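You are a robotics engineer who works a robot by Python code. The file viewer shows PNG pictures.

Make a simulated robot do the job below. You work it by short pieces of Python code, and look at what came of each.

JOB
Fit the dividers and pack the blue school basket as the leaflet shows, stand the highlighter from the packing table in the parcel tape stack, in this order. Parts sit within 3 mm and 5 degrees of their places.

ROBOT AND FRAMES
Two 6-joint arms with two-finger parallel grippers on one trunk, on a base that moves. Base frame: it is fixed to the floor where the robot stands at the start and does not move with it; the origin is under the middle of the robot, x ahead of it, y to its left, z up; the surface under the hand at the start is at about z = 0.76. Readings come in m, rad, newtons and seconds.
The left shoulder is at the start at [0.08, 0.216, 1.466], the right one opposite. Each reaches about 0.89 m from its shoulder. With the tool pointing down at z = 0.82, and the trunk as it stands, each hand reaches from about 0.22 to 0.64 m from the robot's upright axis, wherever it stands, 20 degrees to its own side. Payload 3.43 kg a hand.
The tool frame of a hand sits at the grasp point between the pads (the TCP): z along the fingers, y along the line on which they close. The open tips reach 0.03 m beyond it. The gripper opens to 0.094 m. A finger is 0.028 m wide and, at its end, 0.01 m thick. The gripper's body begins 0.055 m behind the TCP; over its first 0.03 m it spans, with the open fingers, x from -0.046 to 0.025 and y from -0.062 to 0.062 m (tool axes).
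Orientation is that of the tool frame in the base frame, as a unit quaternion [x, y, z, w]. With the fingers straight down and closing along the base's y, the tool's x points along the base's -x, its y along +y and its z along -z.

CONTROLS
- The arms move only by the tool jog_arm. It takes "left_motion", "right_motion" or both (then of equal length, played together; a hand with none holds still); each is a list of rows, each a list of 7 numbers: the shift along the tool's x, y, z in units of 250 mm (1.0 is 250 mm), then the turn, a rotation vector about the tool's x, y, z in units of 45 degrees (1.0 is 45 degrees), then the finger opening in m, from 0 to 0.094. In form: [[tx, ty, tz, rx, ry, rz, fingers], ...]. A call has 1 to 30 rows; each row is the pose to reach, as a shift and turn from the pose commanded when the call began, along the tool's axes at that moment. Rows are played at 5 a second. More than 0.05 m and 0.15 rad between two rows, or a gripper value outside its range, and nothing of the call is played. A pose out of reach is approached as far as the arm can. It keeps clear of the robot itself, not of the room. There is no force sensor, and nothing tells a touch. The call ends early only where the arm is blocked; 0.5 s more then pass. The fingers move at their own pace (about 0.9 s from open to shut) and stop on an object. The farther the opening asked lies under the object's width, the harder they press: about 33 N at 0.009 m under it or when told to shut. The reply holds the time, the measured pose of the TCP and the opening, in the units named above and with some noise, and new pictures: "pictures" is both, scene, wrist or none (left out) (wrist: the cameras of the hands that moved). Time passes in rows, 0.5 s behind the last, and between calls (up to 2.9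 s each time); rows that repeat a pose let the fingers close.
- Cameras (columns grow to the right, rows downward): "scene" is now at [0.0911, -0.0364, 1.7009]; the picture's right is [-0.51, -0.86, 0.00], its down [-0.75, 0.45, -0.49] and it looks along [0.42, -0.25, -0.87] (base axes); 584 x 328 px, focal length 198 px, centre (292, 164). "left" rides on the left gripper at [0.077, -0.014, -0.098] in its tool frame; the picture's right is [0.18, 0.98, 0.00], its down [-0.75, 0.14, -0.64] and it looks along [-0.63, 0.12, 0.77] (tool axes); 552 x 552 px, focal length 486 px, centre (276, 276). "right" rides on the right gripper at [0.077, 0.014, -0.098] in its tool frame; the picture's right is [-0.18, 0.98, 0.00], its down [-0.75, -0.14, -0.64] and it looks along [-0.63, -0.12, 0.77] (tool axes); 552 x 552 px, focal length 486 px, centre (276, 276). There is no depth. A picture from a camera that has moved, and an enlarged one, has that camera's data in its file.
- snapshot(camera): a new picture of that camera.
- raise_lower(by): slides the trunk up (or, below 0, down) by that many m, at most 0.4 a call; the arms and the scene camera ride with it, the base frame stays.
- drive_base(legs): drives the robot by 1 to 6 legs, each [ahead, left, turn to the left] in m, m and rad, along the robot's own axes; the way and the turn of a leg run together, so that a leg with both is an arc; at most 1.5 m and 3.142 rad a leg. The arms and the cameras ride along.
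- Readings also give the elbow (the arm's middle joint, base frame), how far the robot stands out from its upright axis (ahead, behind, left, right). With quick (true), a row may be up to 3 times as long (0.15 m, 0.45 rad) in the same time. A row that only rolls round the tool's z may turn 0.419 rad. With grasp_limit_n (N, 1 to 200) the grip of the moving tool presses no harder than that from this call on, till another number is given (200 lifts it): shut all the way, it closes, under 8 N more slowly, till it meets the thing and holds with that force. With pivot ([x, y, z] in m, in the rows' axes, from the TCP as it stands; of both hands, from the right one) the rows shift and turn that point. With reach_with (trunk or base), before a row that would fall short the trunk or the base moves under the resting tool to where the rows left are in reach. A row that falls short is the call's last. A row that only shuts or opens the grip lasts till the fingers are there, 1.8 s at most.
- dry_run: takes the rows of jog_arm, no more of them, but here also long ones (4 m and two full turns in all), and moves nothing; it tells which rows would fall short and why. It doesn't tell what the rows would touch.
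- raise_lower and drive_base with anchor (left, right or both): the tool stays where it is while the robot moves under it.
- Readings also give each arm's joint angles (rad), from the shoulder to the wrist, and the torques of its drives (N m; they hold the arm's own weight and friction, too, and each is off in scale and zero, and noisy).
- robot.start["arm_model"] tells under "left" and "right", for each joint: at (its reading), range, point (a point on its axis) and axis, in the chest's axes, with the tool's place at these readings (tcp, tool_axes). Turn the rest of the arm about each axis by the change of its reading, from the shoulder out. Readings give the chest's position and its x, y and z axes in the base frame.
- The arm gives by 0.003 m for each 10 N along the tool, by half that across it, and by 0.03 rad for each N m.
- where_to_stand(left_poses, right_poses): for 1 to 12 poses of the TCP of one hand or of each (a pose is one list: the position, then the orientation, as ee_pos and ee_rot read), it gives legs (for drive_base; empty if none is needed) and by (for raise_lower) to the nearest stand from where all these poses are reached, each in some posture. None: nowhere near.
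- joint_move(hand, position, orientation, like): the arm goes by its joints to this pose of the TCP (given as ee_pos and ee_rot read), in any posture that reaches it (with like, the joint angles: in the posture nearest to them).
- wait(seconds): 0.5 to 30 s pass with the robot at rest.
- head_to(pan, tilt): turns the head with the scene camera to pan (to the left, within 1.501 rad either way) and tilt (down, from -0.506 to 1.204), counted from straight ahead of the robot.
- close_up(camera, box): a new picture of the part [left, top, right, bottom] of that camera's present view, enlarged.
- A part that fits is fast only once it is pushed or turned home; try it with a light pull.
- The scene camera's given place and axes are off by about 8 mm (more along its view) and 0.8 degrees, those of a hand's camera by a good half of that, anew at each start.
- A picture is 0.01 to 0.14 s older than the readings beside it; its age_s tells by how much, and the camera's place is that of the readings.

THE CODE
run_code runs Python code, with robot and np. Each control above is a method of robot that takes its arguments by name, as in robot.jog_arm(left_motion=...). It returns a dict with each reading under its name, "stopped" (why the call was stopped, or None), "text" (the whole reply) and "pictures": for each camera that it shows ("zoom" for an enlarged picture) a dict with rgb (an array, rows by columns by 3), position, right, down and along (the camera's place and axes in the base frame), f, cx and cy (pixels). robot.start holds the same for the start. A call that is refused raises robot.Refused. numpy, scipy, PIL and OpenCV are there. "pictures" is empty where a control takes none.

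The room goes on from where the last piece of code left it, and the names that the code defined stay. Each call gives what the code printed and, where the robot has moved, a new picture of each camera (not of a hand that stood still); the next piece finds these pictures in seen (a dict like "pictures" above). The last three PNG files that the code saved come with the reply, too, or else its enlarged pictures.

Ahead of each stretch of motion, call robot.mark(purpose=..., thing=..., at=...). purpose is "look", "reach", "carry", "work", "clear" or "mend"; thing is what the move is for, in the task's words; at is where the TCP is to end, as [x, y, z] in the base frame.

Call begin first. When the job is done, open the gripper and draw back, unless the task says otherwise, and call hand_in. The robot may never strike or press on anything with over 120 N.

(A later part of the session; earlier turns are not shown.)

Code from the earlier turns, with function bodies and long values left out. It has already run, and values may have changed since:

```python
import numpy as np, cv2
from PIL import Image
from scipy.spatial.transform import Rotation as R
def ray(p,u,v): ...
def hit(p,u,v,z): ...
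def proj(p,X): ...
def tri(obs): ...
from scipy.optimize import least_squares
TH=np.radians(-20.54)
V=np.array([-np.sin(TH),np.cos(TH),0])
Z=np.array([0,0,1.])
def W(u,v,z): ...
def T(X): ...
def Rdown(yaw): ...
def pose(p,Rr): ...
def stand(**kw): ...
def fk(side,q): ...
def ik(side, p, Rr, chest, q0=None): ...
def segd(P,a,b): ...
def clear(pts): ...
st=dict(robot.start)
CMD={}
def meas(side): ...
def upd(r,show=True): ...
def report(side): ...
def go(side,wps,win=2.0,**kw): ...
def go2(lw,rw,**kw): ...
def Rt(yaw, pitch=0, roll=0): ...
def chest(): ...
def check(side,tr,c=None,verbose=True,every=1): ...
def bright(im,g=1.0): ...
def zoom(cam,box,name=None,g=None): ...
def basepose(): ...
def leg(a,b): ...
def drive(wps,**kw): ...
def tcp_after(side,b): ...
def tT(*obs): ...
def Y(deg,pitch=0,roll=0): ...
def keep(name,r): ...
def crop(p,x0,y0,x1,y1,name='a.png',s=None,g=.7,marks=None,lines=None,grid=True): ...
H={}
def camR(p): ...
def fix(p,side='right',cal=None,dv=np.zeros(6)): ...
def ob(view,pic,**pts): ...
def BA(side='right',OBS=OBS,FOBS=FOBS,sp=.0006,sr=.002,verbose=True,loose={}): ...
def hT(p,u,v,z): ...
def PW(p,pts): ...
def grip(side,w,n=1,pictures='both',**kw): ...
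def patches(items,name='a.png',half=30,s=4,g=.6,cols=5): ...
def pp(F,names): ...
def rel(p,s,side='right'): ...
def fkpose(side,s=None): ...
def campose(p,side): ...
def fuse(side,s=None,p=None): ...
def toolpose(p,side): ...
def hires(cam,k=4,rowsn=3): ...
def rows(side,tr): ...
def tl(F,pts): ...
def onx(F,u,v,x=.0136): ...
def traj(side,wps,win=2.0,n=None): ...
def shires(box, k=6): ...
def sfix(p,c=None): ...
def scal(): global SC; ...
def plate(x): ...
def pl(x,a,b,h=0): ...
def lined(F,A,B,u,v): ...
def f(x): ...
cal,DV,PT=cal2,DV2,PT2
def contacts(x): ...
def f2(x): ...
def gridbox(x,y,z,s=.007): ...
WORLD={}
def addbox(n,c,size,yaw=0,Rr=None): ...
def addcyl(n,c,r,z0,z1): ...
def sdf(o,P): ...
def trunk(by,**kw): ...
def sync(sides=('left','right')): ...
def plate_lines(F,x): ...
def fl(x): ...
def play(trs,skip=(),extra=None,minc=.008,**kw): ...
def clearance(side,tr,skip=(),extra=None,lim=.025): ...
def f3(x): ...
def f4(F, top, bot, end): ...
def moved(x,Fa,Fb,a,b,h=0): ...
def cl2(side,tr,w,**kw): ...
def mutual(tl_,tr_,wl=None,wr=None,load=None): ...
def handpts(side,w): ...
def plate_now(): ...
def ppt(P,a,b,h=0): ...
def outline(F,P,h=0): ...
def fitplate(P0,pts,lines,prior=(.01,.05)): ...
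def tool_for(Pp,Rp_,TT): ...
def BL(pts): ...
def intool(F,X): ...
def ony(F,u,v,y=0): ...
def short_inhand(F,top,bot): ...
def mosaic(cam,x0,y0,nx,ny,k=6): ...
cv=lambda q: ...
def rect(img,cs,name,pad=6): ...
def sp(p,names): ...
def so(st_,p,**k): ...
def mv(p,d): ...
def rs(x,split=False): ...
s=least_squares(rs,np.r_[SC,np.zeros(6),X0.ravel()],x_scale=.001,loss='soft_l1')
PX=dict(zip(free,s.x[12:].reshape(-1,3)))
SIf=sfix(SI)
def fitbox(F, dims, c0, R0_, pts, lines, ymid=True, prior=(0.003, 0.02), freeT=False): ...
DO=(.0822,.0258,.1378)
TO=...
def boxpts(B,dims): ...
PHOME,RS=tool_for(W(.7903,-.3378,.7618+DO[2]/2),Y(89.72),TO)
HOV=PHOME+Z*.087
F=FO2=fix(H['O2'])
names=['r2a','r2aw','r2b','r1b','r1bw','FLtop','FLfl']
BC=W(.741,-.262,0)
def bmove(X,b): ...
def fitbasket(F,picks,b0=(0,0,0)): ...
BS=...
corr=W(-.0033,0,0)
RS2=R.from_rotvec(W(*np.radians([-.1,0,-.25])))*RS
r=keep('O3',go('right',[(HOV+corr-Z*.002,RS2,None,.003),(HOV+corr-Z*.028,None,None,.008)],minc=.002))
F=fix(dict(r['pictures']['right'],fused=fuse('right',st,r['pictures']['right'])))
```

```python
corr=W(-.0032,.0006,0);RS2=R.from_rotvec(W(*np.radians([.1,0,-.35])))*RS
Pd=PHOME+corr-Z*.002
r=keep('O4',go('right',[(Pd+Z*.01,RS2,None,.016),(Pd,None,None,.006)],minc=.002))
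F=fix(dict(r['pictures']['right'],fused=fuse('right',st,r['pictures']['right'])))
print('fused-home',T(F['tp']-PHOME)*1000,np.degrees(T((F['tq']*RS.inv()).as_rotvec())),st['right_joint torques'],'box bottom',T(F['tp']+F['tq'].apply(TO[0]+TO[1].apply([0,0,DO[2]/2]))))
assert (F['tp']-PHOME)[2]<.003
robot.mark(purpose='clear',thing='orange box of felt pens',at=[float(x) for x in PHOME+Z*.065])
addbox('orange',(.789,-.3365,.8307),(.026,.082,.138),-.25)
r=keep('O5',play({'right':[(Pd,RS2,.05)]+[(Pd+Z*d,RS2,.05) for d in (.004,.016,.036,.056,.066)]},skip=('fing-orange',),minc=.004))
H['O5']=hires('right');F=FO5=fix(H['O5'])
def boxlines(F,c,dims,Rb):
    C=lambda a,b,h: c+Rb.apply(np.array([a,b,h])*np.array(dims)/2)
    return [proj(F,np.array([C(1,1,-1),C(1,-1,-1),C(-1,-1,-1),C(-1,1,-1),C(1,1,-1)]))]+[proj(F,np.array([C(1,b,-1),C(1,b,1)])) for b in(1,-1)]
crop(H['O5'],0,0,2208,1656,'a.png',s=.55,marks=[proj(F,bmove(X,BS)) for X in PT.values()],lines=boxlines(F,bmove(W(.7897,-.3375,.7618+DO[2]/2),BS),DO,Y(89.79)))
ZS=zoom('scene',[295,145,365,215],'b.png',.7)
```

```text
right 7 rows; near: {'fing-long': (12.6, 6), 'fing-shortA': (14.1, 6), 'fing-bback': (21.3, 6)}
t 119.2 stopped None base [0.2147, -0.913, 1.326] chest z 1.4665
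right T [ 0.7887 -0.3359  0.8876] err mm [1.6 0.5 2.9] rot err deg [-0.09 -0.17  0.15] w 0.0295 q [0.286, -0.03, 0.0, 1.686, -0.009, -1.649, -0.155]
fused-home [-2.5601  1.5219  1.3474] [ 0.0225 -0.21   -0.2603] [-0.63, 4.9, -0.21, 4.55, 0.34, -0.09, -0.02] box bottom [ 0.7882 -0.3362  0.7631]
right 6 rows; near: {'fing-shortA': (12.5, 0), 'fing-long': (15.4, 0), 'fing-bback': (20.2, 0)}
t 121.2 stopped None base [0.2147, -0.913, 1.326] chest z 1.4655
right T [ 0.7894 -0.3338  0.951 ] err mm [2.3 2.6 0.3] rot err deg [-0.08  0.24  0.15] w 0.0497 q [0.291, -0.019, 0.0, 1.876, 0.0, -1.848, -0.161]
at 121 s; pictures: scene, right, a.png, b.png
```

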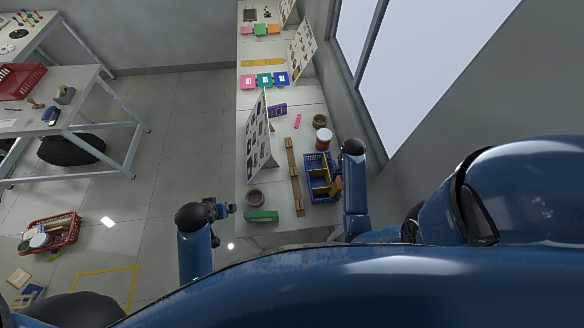

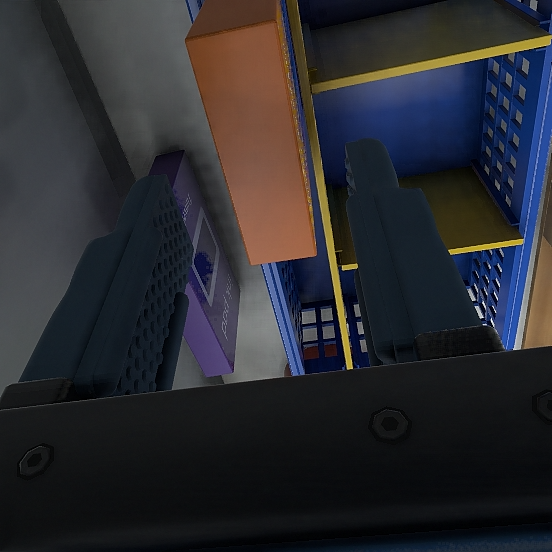

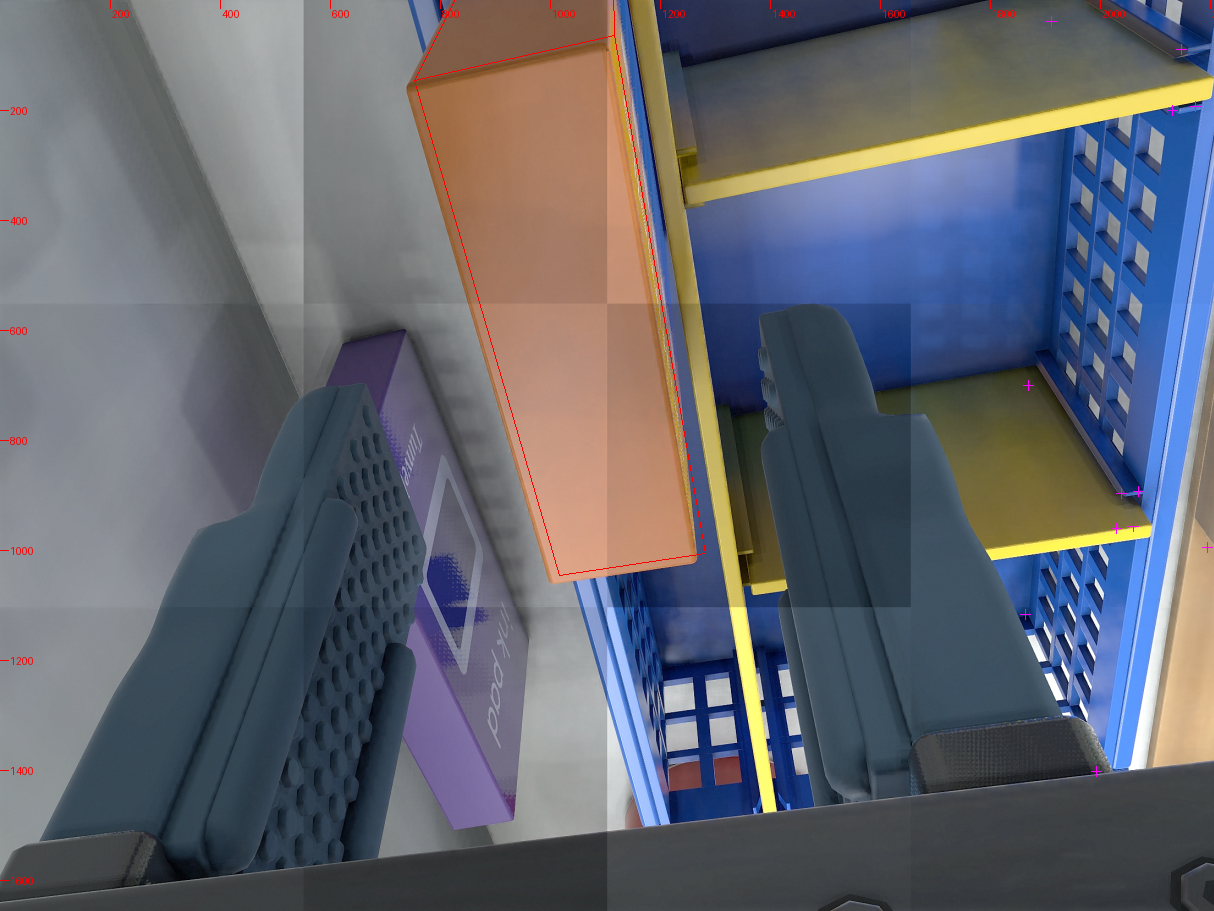

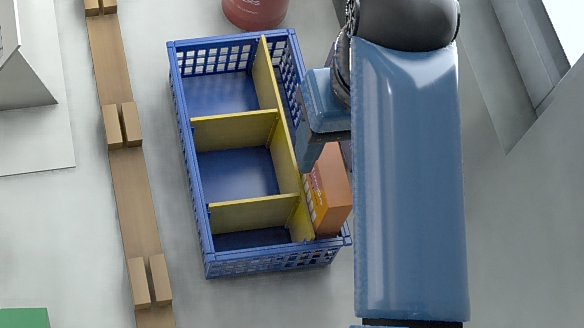

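```python
sync(('right',))
for n in ('bfront','bback','bL','bR','long','shortA','shortB'):
    o=WORLD[n];WORLD[n]=(o[0],o[1]+W(-.0016,.0013,0),o[2],o[3])
GG=W(.428,-.4295,.8725);RGr=Y(173.7)
robot.mark(purpose='reach',thing='green box of notebooks',at=[float(x) for x in GG])
wr=[(W(.66,-.38,.965),Y(128),.065,.04,.145),(W(.495,-.435,.955),RGr,None,.04,.145)]
wl=[(W(.21,-.47,1.03),Y(100,22),None,.02)]
tr_=traj('right',wr);tl_=traj('left',wl);tl_+=[tl_[-1]]*(len(tr_)-len(tl_));mutual(tl_,tr_)
r=keep('G1',play({'left':tl_,'right':tr_}))
H['G1']=hires('right');F=FG1=fix(H['G1'])
crop(H['G1'],0,0,2208,1656,'a.png',s=.55,marks=[proj(F,PX[n]) for n in ('g1','g2','g3','g4','g5','g6')])
SJ=shires([286,130,380,225]);SJf=sfix(SJ);crop(SJ,0,0,584,656,'b.png',s=1.5)
```

```text
hands apart mm [367. 364. 358. 347. 338. 324. 302. 275. 250. 224. 196. 177. 169.]
left 13 rows; near: {}
right 13 rows; near: {'fing-orange': (24.3, 1)}
t 124.2 stopped None base [0.2147, -0.913, 1.326] chest z 1.4655
left T [ 0.21   -0.4704  1.03  ] err mm [ 0.  -0.4  0. ] rot err deg [ 0.45  0.28 -0.01] w 0.0941 q [0.281, -0.403, 0.0, 2.416, 0.08, -1.628, -0.201]
right T [ 0.4951 -0.4386  0.9521] err mm [ 0.1 -3.6 -2.9] rot err deg [-0.33 -0.16  0.13] w 0.0646 q [-0.656, -0.051, 0.0, 1.913, 0.002, -1.869, -0.691]
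at 124 s; pictures: scene, right, left, a.png, b.png
```

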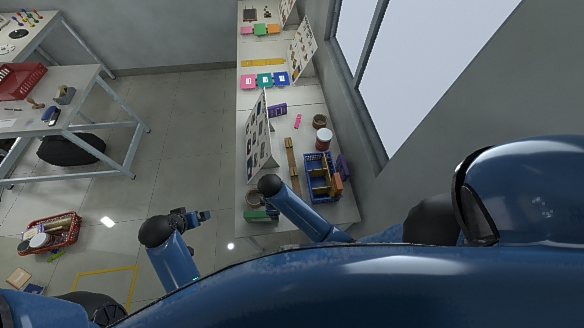

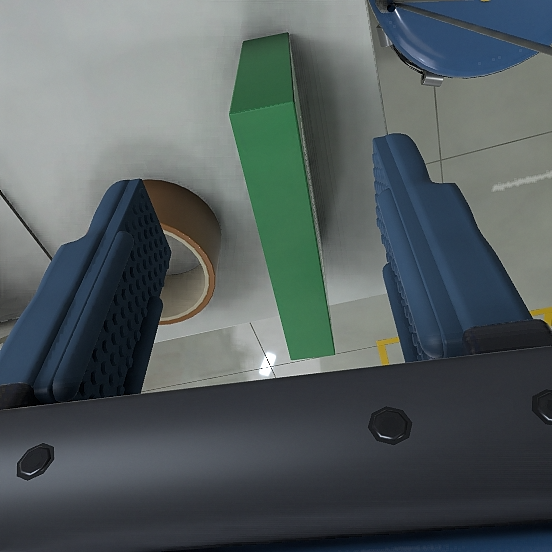

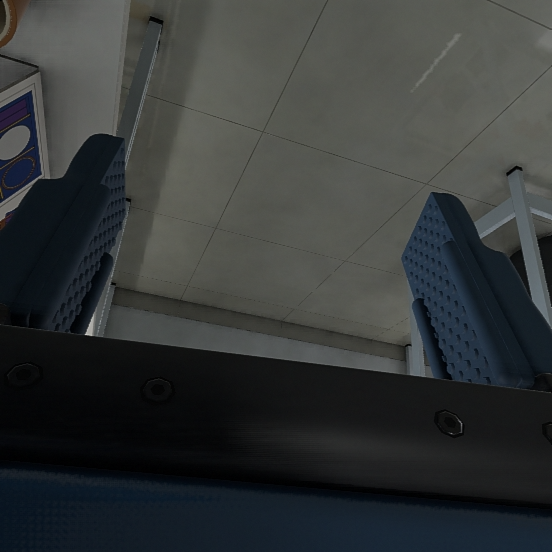

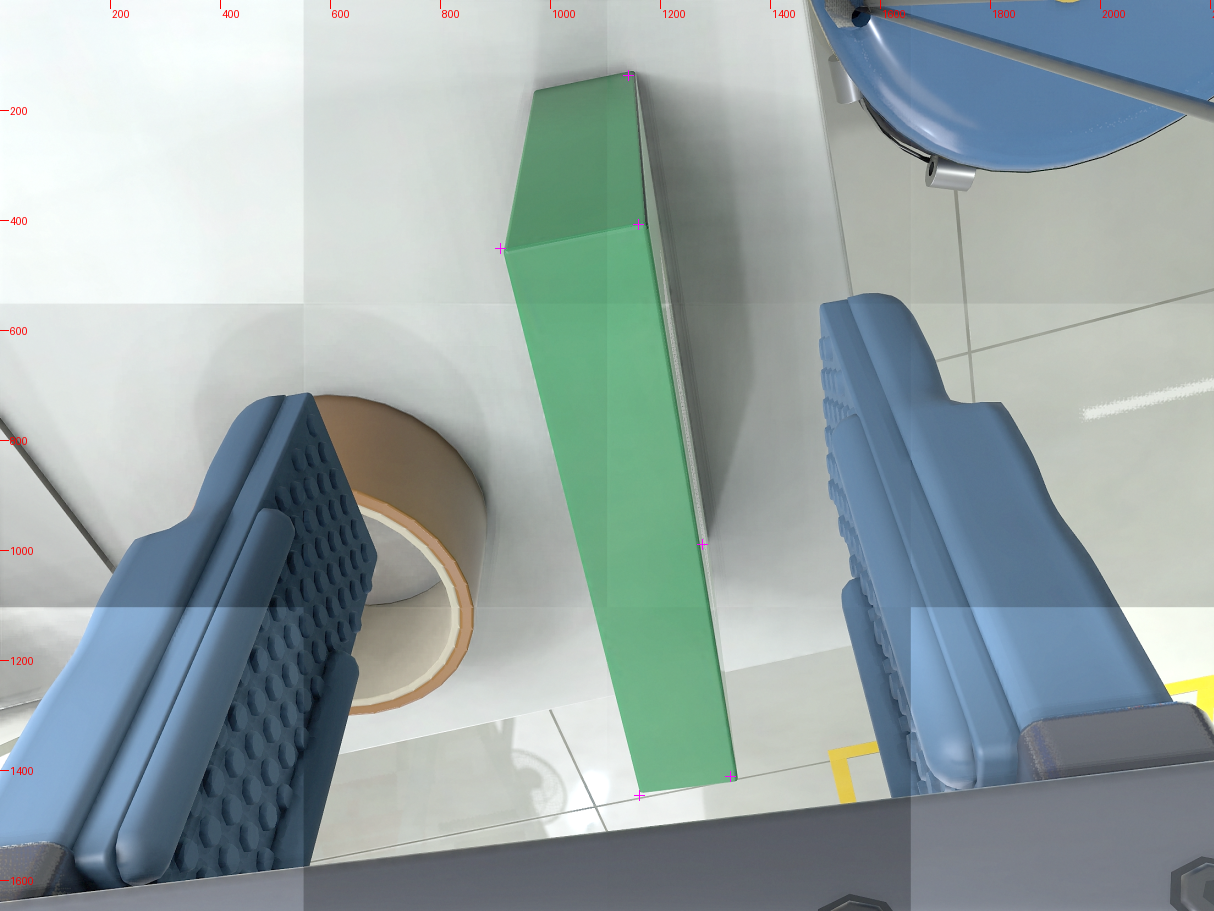

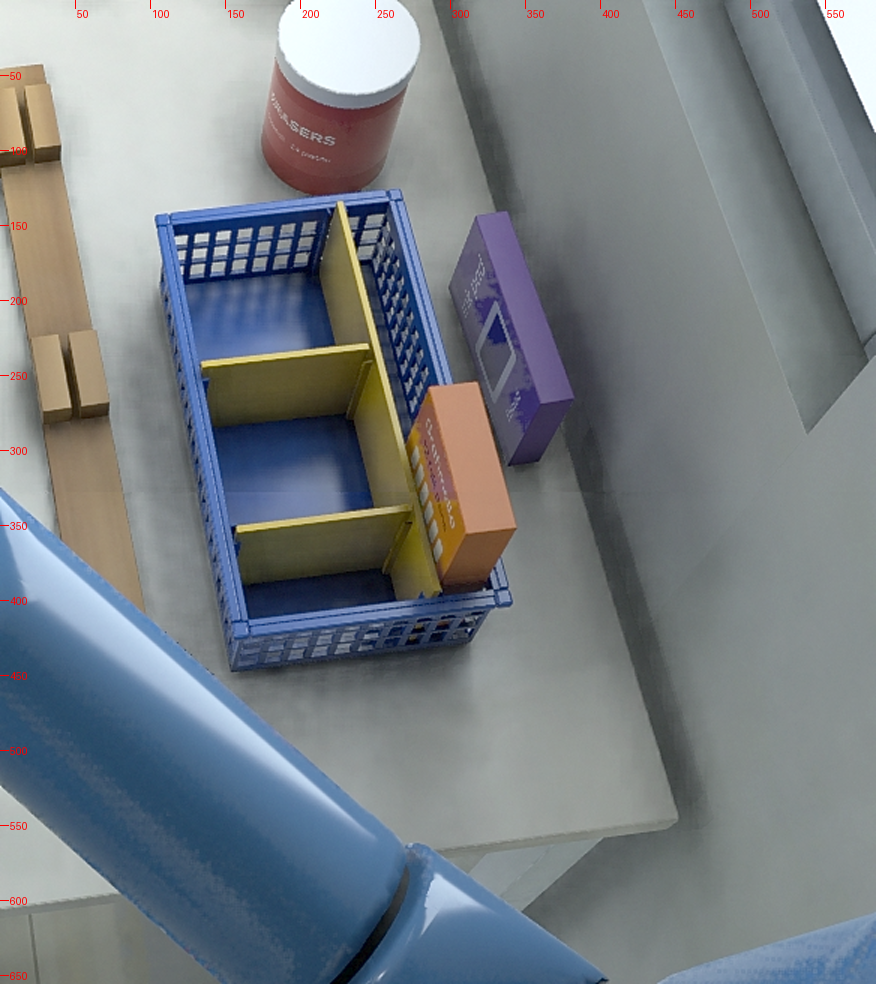

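```python
def fitworldbox(x0,obs,free_dims=(1,1,1),dims0=None,z0=.7593):
    # x: u,v,yaw(deg),L,T,H ; corner signs: along (toward yaw), through (left of yaw), up
    def C(x,sg): return W(x[0],x[1],z0+x[5]/2)+R.from_euler('z',TH+np.radians(x[2])).apply(np.array(sg)*x[3:6]/2)
    g=lambda x: np.r_[np.ravel([(proj(F,C(x,sg))-q)/sd for F,sg,q,sd in obs]),(x[3:6]-x0[3:6])/np.where(free_dims,.003,.0002)]
    s=least_squares(g,np.array(x0,float),x_scale=[.001,.001,.1,.001,.001,.001]);print('box',s.x,'res',s.fun[:-3].round(1));return s.x
ob_=[(FG1,(1,1,1),(916,457),3),(FG1,(1,-1,1),(1177,408),3),(FG1,(1,1,-1),(972,165),3),(FG1,(1,-1,-1),(1153,128),3),(FG1,(-1,1,1),(1163,1442),3),(FG1,(-1,-1,1),(1340,1418),3)]
xg=fitworldbox(np.array([.428,-.4295,-6.3,.1475,.0255,.103]),ob_)
xg2=fitworldbox(xg,ob_+[(SIf,(1,1,1),(238,760),1.2),(SIf,(1,-1,1),(237.5,794),1.2),(SIf,(-1,-1,1),(31.3,799),1.2),(SIf,(-1,1,1),(34.5,764.3),1.2),(SIf,(-1,-1,-1),(58.5,834),1.2),(SIf,(1,-1,-1),(245,829.5),1.2)])
CMD['right']=(FG1['tp'],CMD['right'][1])
GG=W(xg[0],xg[1],.7593+xg2[5]+.0105);RGr=Y(180+xg2[2])
tr_=traj('right',[(GG+Z*.05,RGr,.046,.025),(GG,None,None,.014)])
mutual([(*CMD['left'],.094)]*len(tr_),tr_)
r=keep('G2',play({'right':tr_+[(GG,RGr,0.)]*2},skip=('fing-green',),grasp_limit_n=30))
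H['G2']=hires('right');F=FG2=fix(H['G2']);print(T(F['tp']-GG)*1000,np.degrees(T((F['tq']*RGr.inv()).as_rotvec())))
DG=tuple(xg2[3:6]);CG=W(xg[0],xg[1],.7593+DG[2]/2)
crop(H['G2'],300,0,1900,1600,'a.png',s=.6,lines=[proj(F,np.array([CG+RGr.apply([a,b*DG[1]/2,-DG[2]/2]) for a in (.06,-.05)])) for b in(1,-1)])
```

```text
box [ 0.4288 -0.4308 -6.41    0.1465  0.0254  0.1051] res [ 0.3 -0.2  0.3  0.  -0.7  0.1 -0.4  0.2  0.1 -0.3 -0.   0.4]
box [ 0.4284 -0.4306 -6.4596  0.147   0.0253  0.1047] res [ 0.3 -0.3 -0.2  0.1 -0.7  0.4 -0.7  0.6 -0.1  0.  -0.6  0.8  0.3  0.4
  0.3  1.1  0.1  0.6  0.4  0.3  0.6  0.9  0.6  1.3]
hands apart mm [163. 149. 129. 113. 106. 105. 105. 105. 106.]
right 11 rows; near: {}
t 127.1 stopped None base [0.2147, -0.913, 1.326] chest z 1.4655
right T [ 0.4283 -0.4294  0.8768] err mm [-0.5  1.3  2.3] rot err deg [ 0.14 -0.21  0.04] w 0.0255 q [-0.766, 0.093, 0.0, 1.508, -0.002, -1.604, -0.579]
[-0.7901  1.637   1.3831] [ 0.0138 -0.1786  0.0748]
at 127 s; pictures: scene, right, a.png
```

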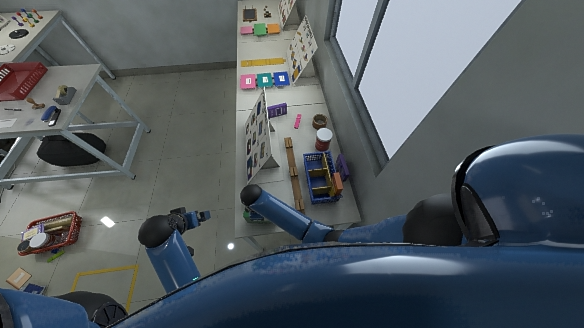

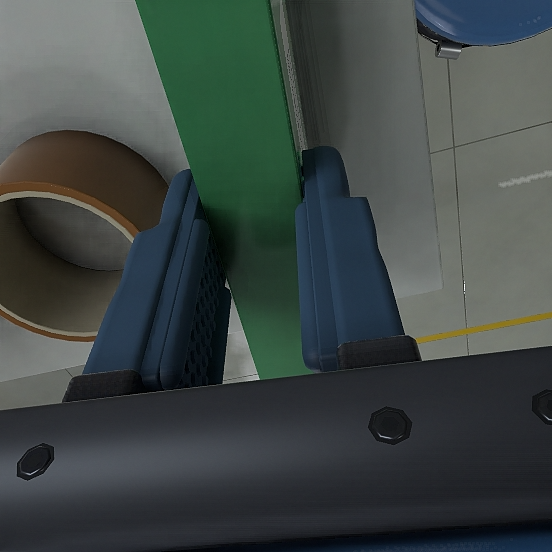

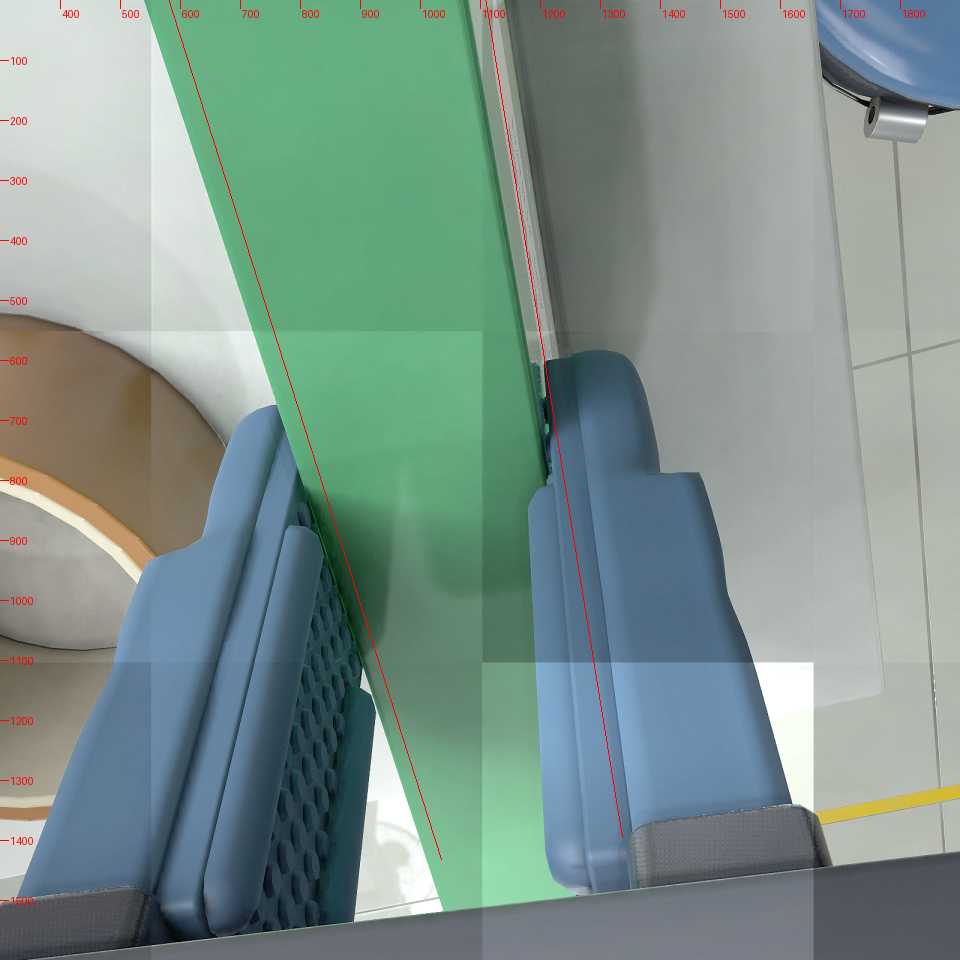

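```python
c0=intool(FG2,CG);c0[1]=0
PHOME0=bmove(W(.7906,-.2198,.7618+DG[2]/2),BS)
robot.mark(purpose='carry',thing='green box of notebooks',at=[float(x) for x in PHOME0+Z*.064])
del WORLD['green']
r=keep('G3',go('right',[(GG+Z*.025,None,None,.012)]))
H['G3']=hires('right');F=FG3=fix(H['G3']);print(st['right_joint torques'])
TG=(c0,R.from_rotvec([0,(FG2['tq'].inv()*RGr).as_rotvec()[1],0]))
def toolbox(F,B,dims): return [proj(F,np.array([F['tp']+F['tq'].apply(B[0]+B[1].apply([a,b*dims[1]/2,h*dims[2]/2])) for a in (.06,-.05)])) for b,h in((1,-1),(-1,-1),(1,1))]
crop(H['G3'],300,0,1900,1600,'a.png',s=.6,lines=toolbox(F,TG,DG));print(c0)
```

```text
right 5 rows; near: {}
t 128.4 stopped None base [0.2147, -0.913, 1.326] chest z 1.4655
right T [ 0.4287 -0.4279  0.9017] err mm [-0.1  2.9  2.2] rot err deg [ 0.03 -0.23 -0.07] w 0.0255 q [-0.764, 0.089, 0.0, 1.593, 0.0, -1.686, -0.579]
[0.2, 11.17, -0.2, 7.17, -0.03, -0.04, -0.02]
[0.0008 0.     0.0643]
at 128 s; pictures: scene, right, a.png
```

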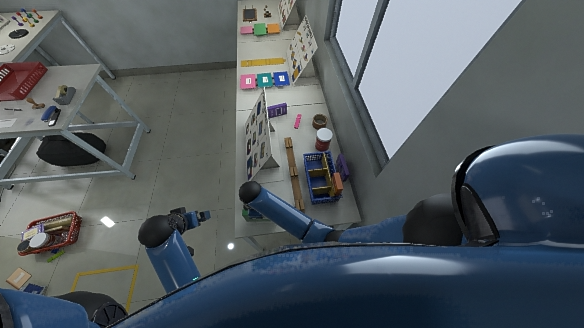

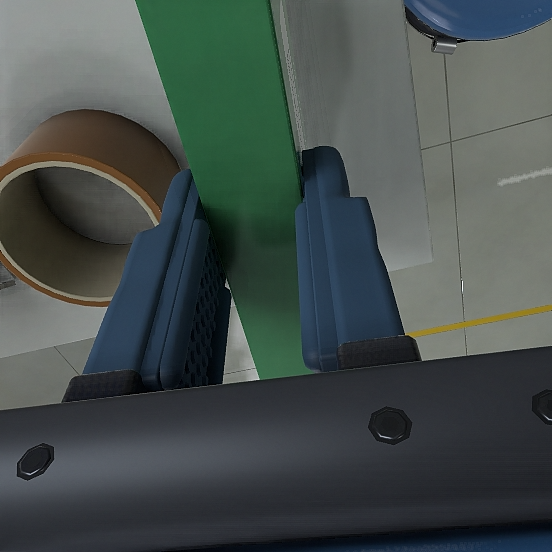

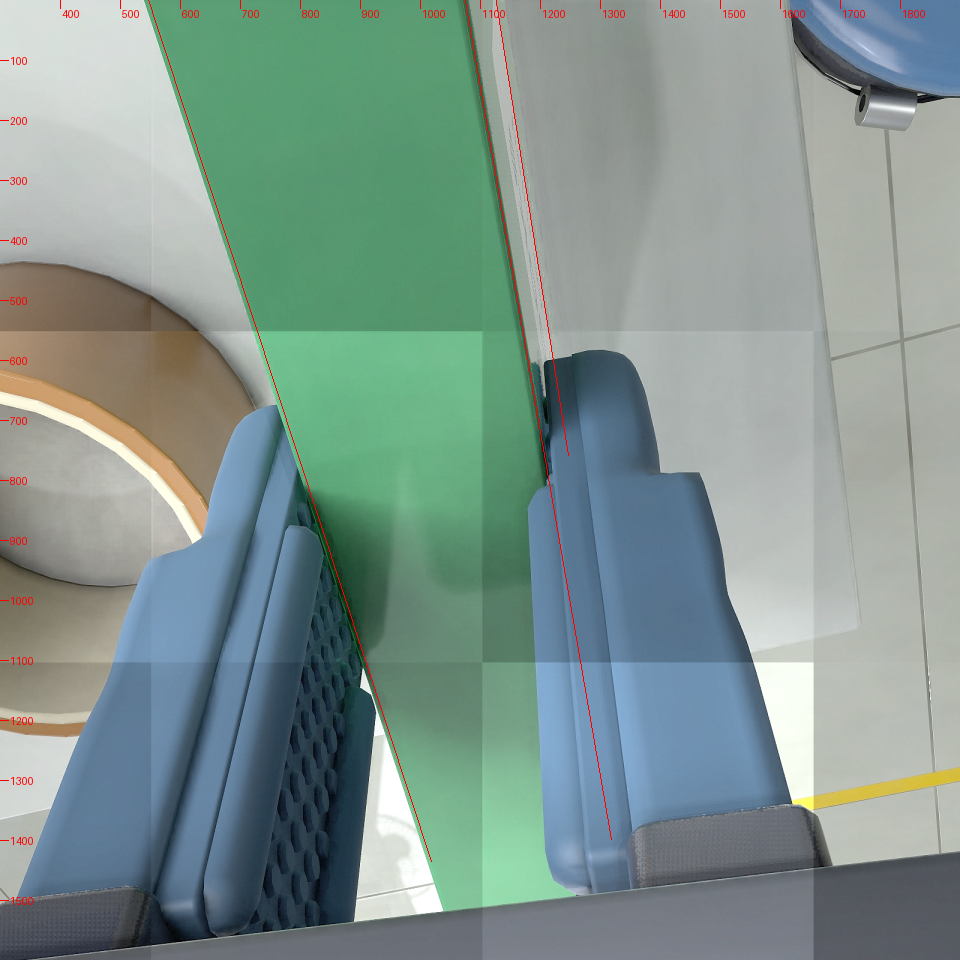

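```python
LOADR=boxpts(TG,DG)
PHOME,RS=tool_for(PHOME0,Y(89.79),TG);print(T(PHOME))
CMD['right']=(FG3['tp'],CMD['right'][1])
HOV=PHOME+Z*.087+V*.005
wr=[(GG+Z*.10,None,None,.03),(W(.63,-.33,.98),Y(128),None,.04,.14),(HOV+W(-.04,.004,.008),RS,None,.035,.14),(HOV,None,None,.018)]
tr_=traj('right',wr);check('right',tr_)
r=keep('G4',play({'right':tr_},extra=LOADR,skip=('load-table',),minc=.004))
H['G4']=hires('right');F=FG4=fix(H['G4'])
print('fused-cmd',T(F['tp']-HOV)*1000,np.degrees(T((F['tq']*RS.inv()).as_rotvec())))
crop(H['G4'],0,0,2208,1656,'a.png',s=.55,marks=[proj(F,bmove(X,BS)) for X in PT.values()],lines=toolbox(F,TG,DG))
names=['r1b','r1bw','r1a','r1aw','FLtop','FLfl']
patches([(n,F,*proj(F,bmove(PT[n],BS))) for n in names],'b.png',cols=6,half=25,g=.5);print([(n,np.round(proj(F,bmove(PT[n],BS)),1)) for n in names])
SJ2=shires([286,130,380,225]);SJ2f=sfix(SJ2)
Bw=(F['tp']+F['tq'].apply(TG[0]),F['tq']*TG[1])
crop(SJ2,100,0,450,480,'c.png',marks=[proj(SJ2f,Bw[0]+Bw[1].apply(np.array([a,1,h])*np.array(DG)/2)) for a in(1,-1) for h in (1,-1)]+[proj(SJ2f,bmove(PT[n],BS)) for n in ('FLtop','FRtop')])
```

```text
[ 0.7887 -0.2172  0.8784]
right rows 18 ik err 0.0 mm, joint margin 0.07, arm axis-leaflet 0.163 qmin [-0.77  0.02  0.    1.48 -0.   -1.94 -0.58] qmax [ 0.25  0.32  0.    1.92  0.   -1.71 -0.07]
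right 18 rows; near: {'load-long': (7.1, 17), 'load-shortB': (8.0, 16), 'load-orange': (8.8, 17), 'load-bL': (14.3, 17), 'load-bback': (14.4, 17), 'load-shortA': (18.0, 11)}
t 132.5 stopped None base [0.2147, -0.913, 1.326] chest z 1.4655
right T [ 0.7874 -0.2119  0.9658] err mm [-1.3  0.3  0.4] rot err deg [-0.33  0.07  0.13] w 0.0255 q [0.244, 0.332, 0.0, 1.466, 0.0, -1.806, -0.126]
fused-cmd [-1.0414  1.4985  0.1366] [-0.2991  0.0618  0.0506]
[('r1b', array([2106.8, -185.6])), ('r1bw', array([2148.5, -193.1])), ('r1a', array([2092.2,  -65.1])), ('r1aw', array([2132.7,  -72.4])), ('FLtop', array([2027.2,  733.7])), ('FLfl', array([1862.6,  513. ]))]
at 132 s; pictures: scene, right, a.png, b.png, c.png
```

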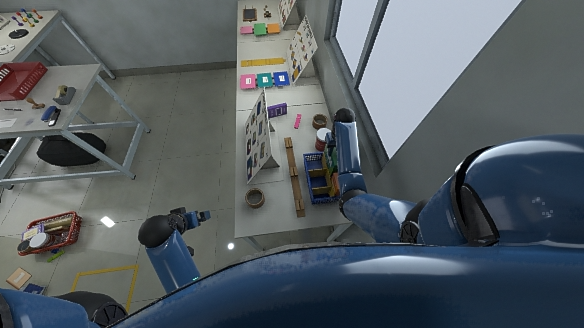

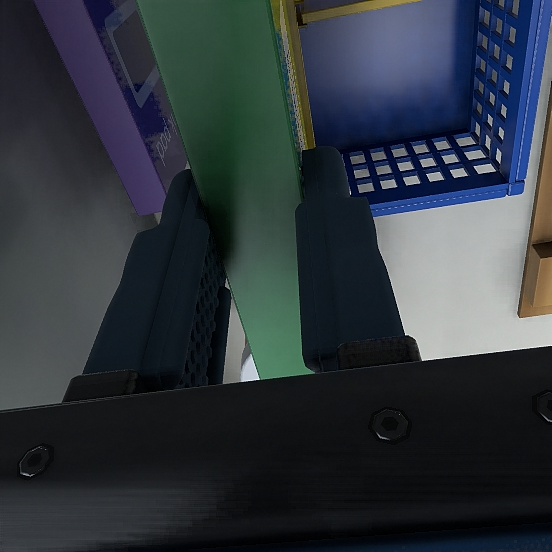

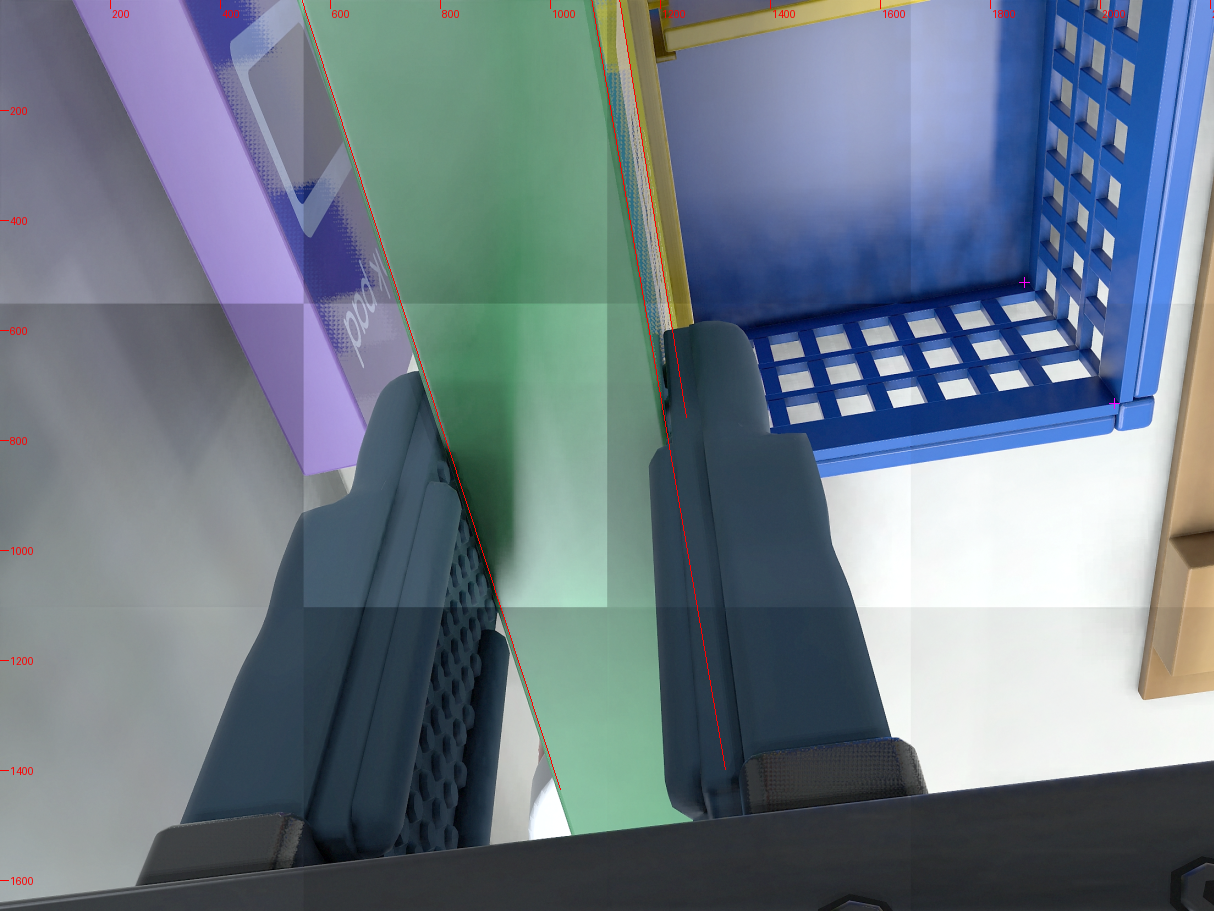

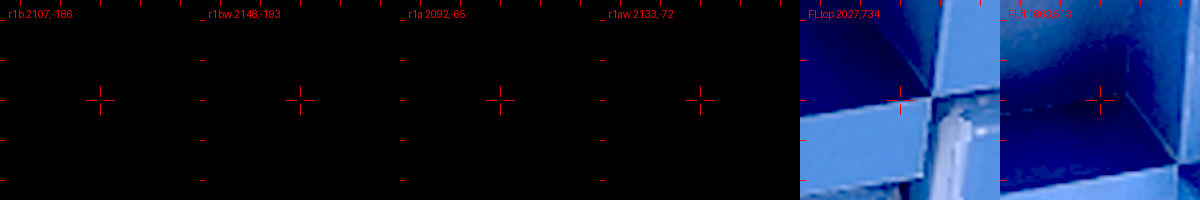

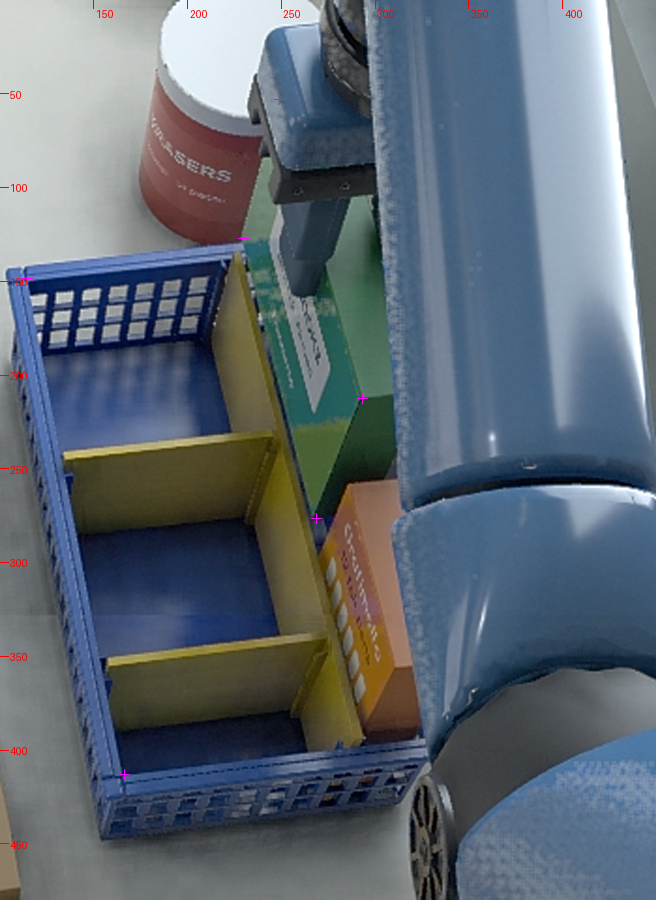

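```python
BS2=fitbasket(FG4,dict(FLtop=(2035.5,733),FLfl=(1869.4,511)),BS[:3])
crop(H['G4'],1050,0,1330,620,'a.png',g=.8)
for n,q in dict(a=(1158,0),b=(1190,0),c=(1228,585),d=(1260,583)).items(): print('long top edge',hT(FG4,*q,.8415))
for a in (1,-1): print('box bottom front edge',T(Bw[0]+Bw[1].apply(np.array([a,1,1])*np.array(DG)/2)))
print('target centre',T(bmove(W(.7906,-.2198,0),BS2)),'box bottom centre',T(Bw[0]+Bw[1].apply([0,0,DG[2]/2])))
print('orange +v end',hT(FO5,1000,1058,.8996),hT(FO5,1265,1023,.8996), 'scene',hT(SJ2f,286,257.5,.8996))
```

```text
basket shift mm [-2.87  1.5   0.07] deg 0.07 res [ 0.  -0.7 -0.1  0.7]
long top edge [ 0.7719 -0.2448  0.8415]
long top edge [ 0.7688 -0.2442  0.8415]
long top edge [ 0.7742 -0.182   0.8415]
long top edge [ 0.7704 -0.1816  0.8415]
box bottom front edge [ 0.7747 -0.2858  0.8493]
box bottom front edge [ 0.7751 -0.1388  0.8486]
target centre [ 0.7877 -0.2182  0.    ] box bottom centre [ 0.7875 -0.2123  0.8489]
orange +v end [ 0.803  -0.2939  0.8996] [ 0.7772 -0.293   0.8996] scene [ 0.7773 -0.2947  0.8996]
at 132 s; pictures: a.png
```

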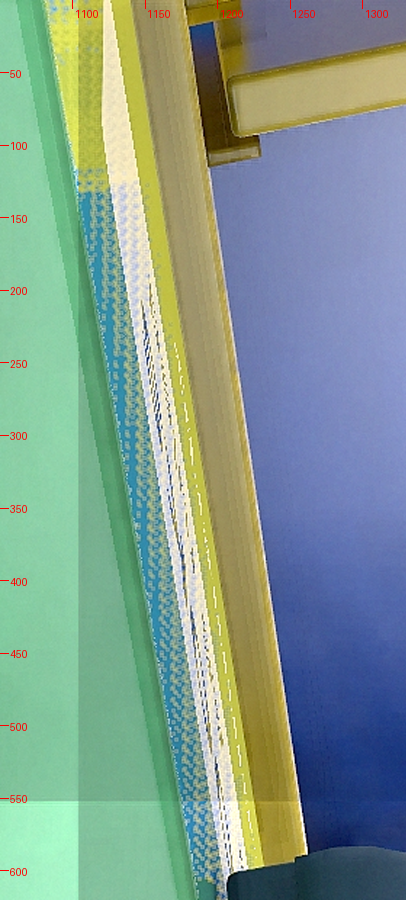

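```python
corr=W(.0010,-.0056,0)
r=keep('G5',go('right',[(HOV+corr-Z*.002,None,None,.004),(HOV+corr-Z*.03,None,None,.008)],minc=.002))
F=fix(dict(r['pictures']['right'],fused=fuse('right',st,r['pictures']['right'])))
print('fused-hov',T(F['tp']-HOV)*1000,np.degrees(T((F['tq']*RS.inv()).as_rotvec())),st['right_joint torques'],'bottom',T(F['tp']+F['tq'].apply(TG[0]+[0,0,DG[2]/2])))
ZS=zoom('scene',[295,140,365,215],'b.png',.7)
```

```text
right 8 rows; near: {}
t 134.3 stopped None base [0.2147, -0.913, 1.326] chest z 1.4641
right T [ 0.7896 -0.2182  0.9387] err mm [-0.1 -0.4  3.3] rot err deg [0.75 0.02 0.13] w 0.0256 q [0.25, 0.298, 0.0, 1.429, 0.002, -1.717, -0.134]
fused-hov [  0.5479  -5.7801 -27.3037] [ 0.8089 -0.0079  0.1596] [-0.16, 12.8, -0.09, 4.27, -0.12, 0.37, 0.03] bottom [ 0.7893 -0.2175  0.8215]
at 134 s; pictures: scene, right, b.png
```

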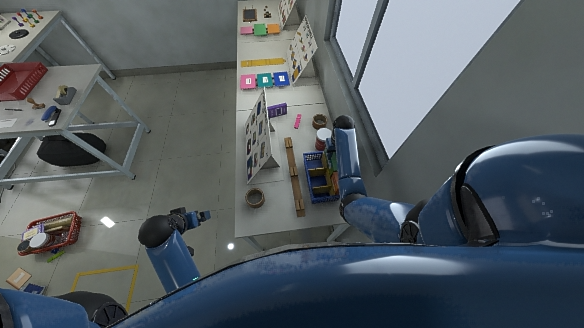

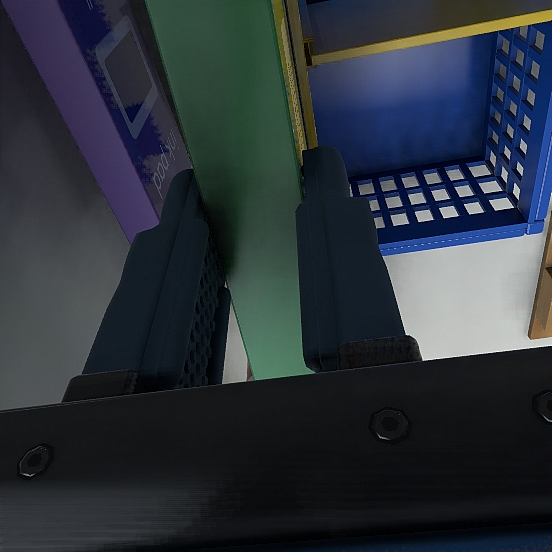

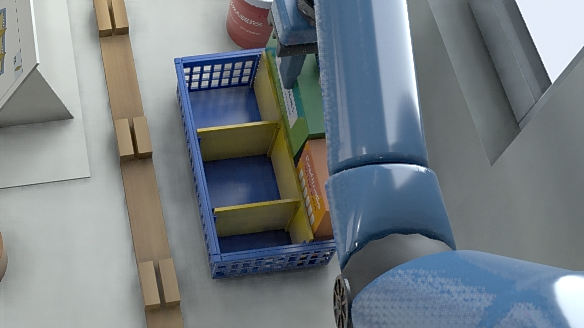

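```python
import inspect
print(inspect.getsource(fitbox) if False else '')
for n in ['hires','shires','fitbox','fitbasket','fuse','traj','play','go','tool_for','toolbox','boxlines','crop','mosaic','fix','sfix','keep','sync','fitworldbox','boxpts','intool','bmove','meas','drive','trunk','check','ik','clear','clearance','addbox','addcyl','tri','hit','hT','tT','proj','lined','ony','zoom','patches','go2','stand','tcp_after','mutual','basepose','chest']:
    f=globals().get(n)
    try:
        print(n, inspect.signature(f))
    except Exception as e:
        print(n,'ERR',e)
print(TG, DG)
print(st['right'] if isinstance(st,dict) and 'right' in st else type(st))
```

```text
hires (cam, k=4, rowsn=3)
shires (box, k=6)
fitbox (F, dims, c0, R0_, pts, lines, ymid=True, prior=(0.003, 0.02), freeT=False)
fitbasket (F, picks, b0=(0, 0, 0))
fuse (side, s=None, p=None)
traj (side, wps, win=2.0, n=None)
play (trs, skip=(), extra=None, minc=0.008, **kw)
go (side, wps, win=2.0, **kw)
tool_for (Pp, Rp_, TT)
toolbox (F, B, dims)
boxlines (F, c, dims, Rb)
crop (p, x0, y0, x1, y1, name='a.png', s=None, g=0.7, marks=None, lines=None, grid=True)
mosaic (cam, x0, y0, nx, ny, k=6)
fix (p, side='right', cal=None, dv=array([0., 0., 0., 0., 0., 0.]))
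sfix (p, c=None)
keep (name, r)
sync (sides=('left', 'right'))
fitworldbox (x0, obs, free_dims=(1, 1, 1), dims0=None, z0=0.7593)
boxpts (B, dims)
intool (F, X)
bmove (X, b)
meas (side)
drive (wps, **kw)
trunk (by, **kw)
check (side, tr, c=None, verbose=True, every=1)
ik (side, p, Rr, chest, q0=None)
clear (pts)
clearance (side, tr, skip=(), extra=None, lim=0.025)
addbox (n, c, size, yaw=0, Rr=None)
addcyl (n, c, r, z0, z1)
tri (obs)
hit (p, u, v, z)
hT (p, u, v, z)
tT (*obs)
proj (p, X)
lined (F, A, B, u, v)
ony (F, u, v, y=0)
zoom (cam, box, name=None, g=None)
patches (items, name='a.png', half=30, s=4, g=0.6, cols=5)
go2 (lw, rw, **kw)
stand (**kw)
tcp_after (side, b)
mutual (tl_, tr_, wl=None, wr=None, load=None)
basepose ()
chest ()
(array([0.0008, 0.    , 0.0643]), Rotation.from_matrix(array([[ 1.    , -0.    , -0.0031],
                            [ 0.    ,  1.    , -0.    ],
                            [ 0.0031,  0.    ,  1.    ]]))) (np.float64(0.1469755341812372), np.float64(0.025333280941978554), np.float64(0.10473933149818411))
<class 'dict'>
at 134 s; pictures: none, as the robot has not moved
```

```python
p=hires('right')
H['g_stuck']=p
print(type(p), p.keys() if isinstance(p,dict) else '')
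print(st['right'].keys() if isinstance(st['right'],dict) else st['right'])
from PIL import Image
Image.fromarray(p['rgb']).resize((1104,1104)).save('a.png')
s=robot.snapshot(camera='scene')
sp=s['pictures']['scene']
print(proj(sfix(sp),W(0.79,-0.22,0.85)))
Image.fromarray(sp['rgb']).resize((1168,656)).save('b.png')
```

```text
<class 'dict'> dict_keys(['position', 'right', 'down', 'along', 'f', 'cx', 'cy', 'age_s', 'rgb', 'tcp', 'w', 'cam', 'fused'])
Traceback (most recent call last):
  File "code102", line 5, in <module>
    print(st['right'].keys() if isinstance(st['right'],dict) else st['right'])
                                           ~~^^^^^^^^^
KeyError: 'right'
at 134 s; pictures: 833_zoom.png, 834_zoom.png, 835_zoom.png
```

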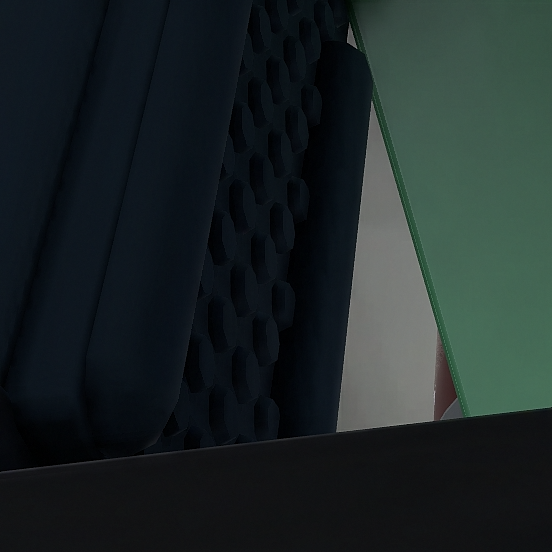

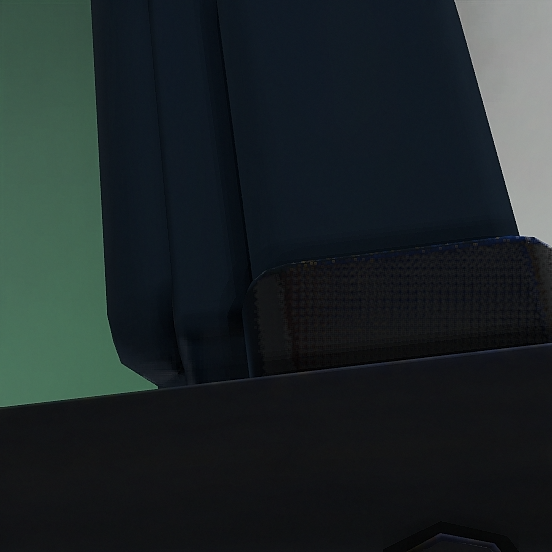

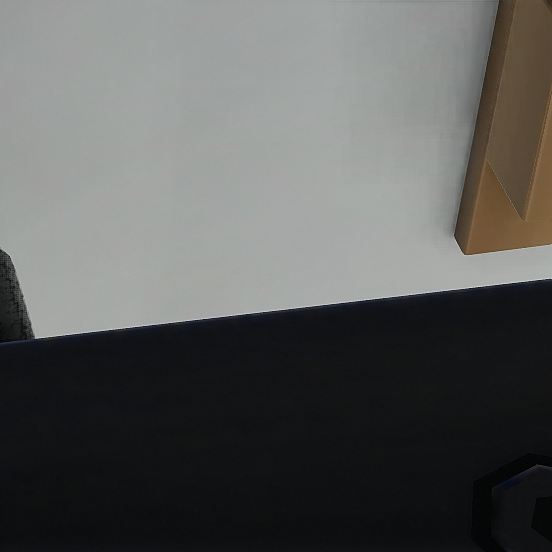

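```python
print(st.keys(), p['rgb'].shape, p['f'],p['cx'],p['cy'], p['tcp'], p['w'], p['fused'])
from PIL import Image
im=(255*(p['rgb']/255.)**0.7).astype('uint8')
Image.fromarray(im).resize((im.shape[1]//2,im.shape[0]//2)).save('a.png')
s=robot.snapshot(camera='scene')
sp=s['pictures']['scene']
print(proj(sfix(sp),W(0.79,-0.22,0.85)))
Image.fromarray(sp['rgb']).resize((1168,656)).save('b.png')
print(s['text'])
```

```text
dict_keys(['stopped', 'text', 't', 'left_ee_pos', 'left_ee_rot', 'left_width', 'left_joint angles', 'left_joint torques', 'left_elbow', 'right_ee_pos', 'right_ee_rot', 'right_width', 'right_joint angles', 'right_joint torques', 'right_elbow', 'trunk travel left (down, up)', 'robot x, y, heading', 'stands out', 'chest position', 'chest axes', 'head pan, tilt', 'pictures', 'arm_model', 'left hand out of reach, approached as far as the arm can', "left joints allow a turn about the tool's z of", "right joints allow a turn about the tool's z of"]) (1656, 2208, 3) 1943.0 1104.0 1104.0 (array([ 0.6628, -0.4814,  0.9387]), Rotation.from_matrix(array([[-0.3521, -0.936 ,  0.0032],
                            [-0.9359,  0.3521,  0.0095],
                            [-0.01  ,  0.0004, -0.9999]]))) 0.0256 (array([ 0.6626, -0.4811,  0.9381]), Rotation.from_matrix(array([[-0.3517, -0.9361,  0.004 ],
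                            [-0.9361,  0.3517,  0.0103],
                            [-0.011 , -0.0001, -0.9999]])))
[330.7001 163.9535]
taken
at 134 s; pictures: a.png, b.png
```

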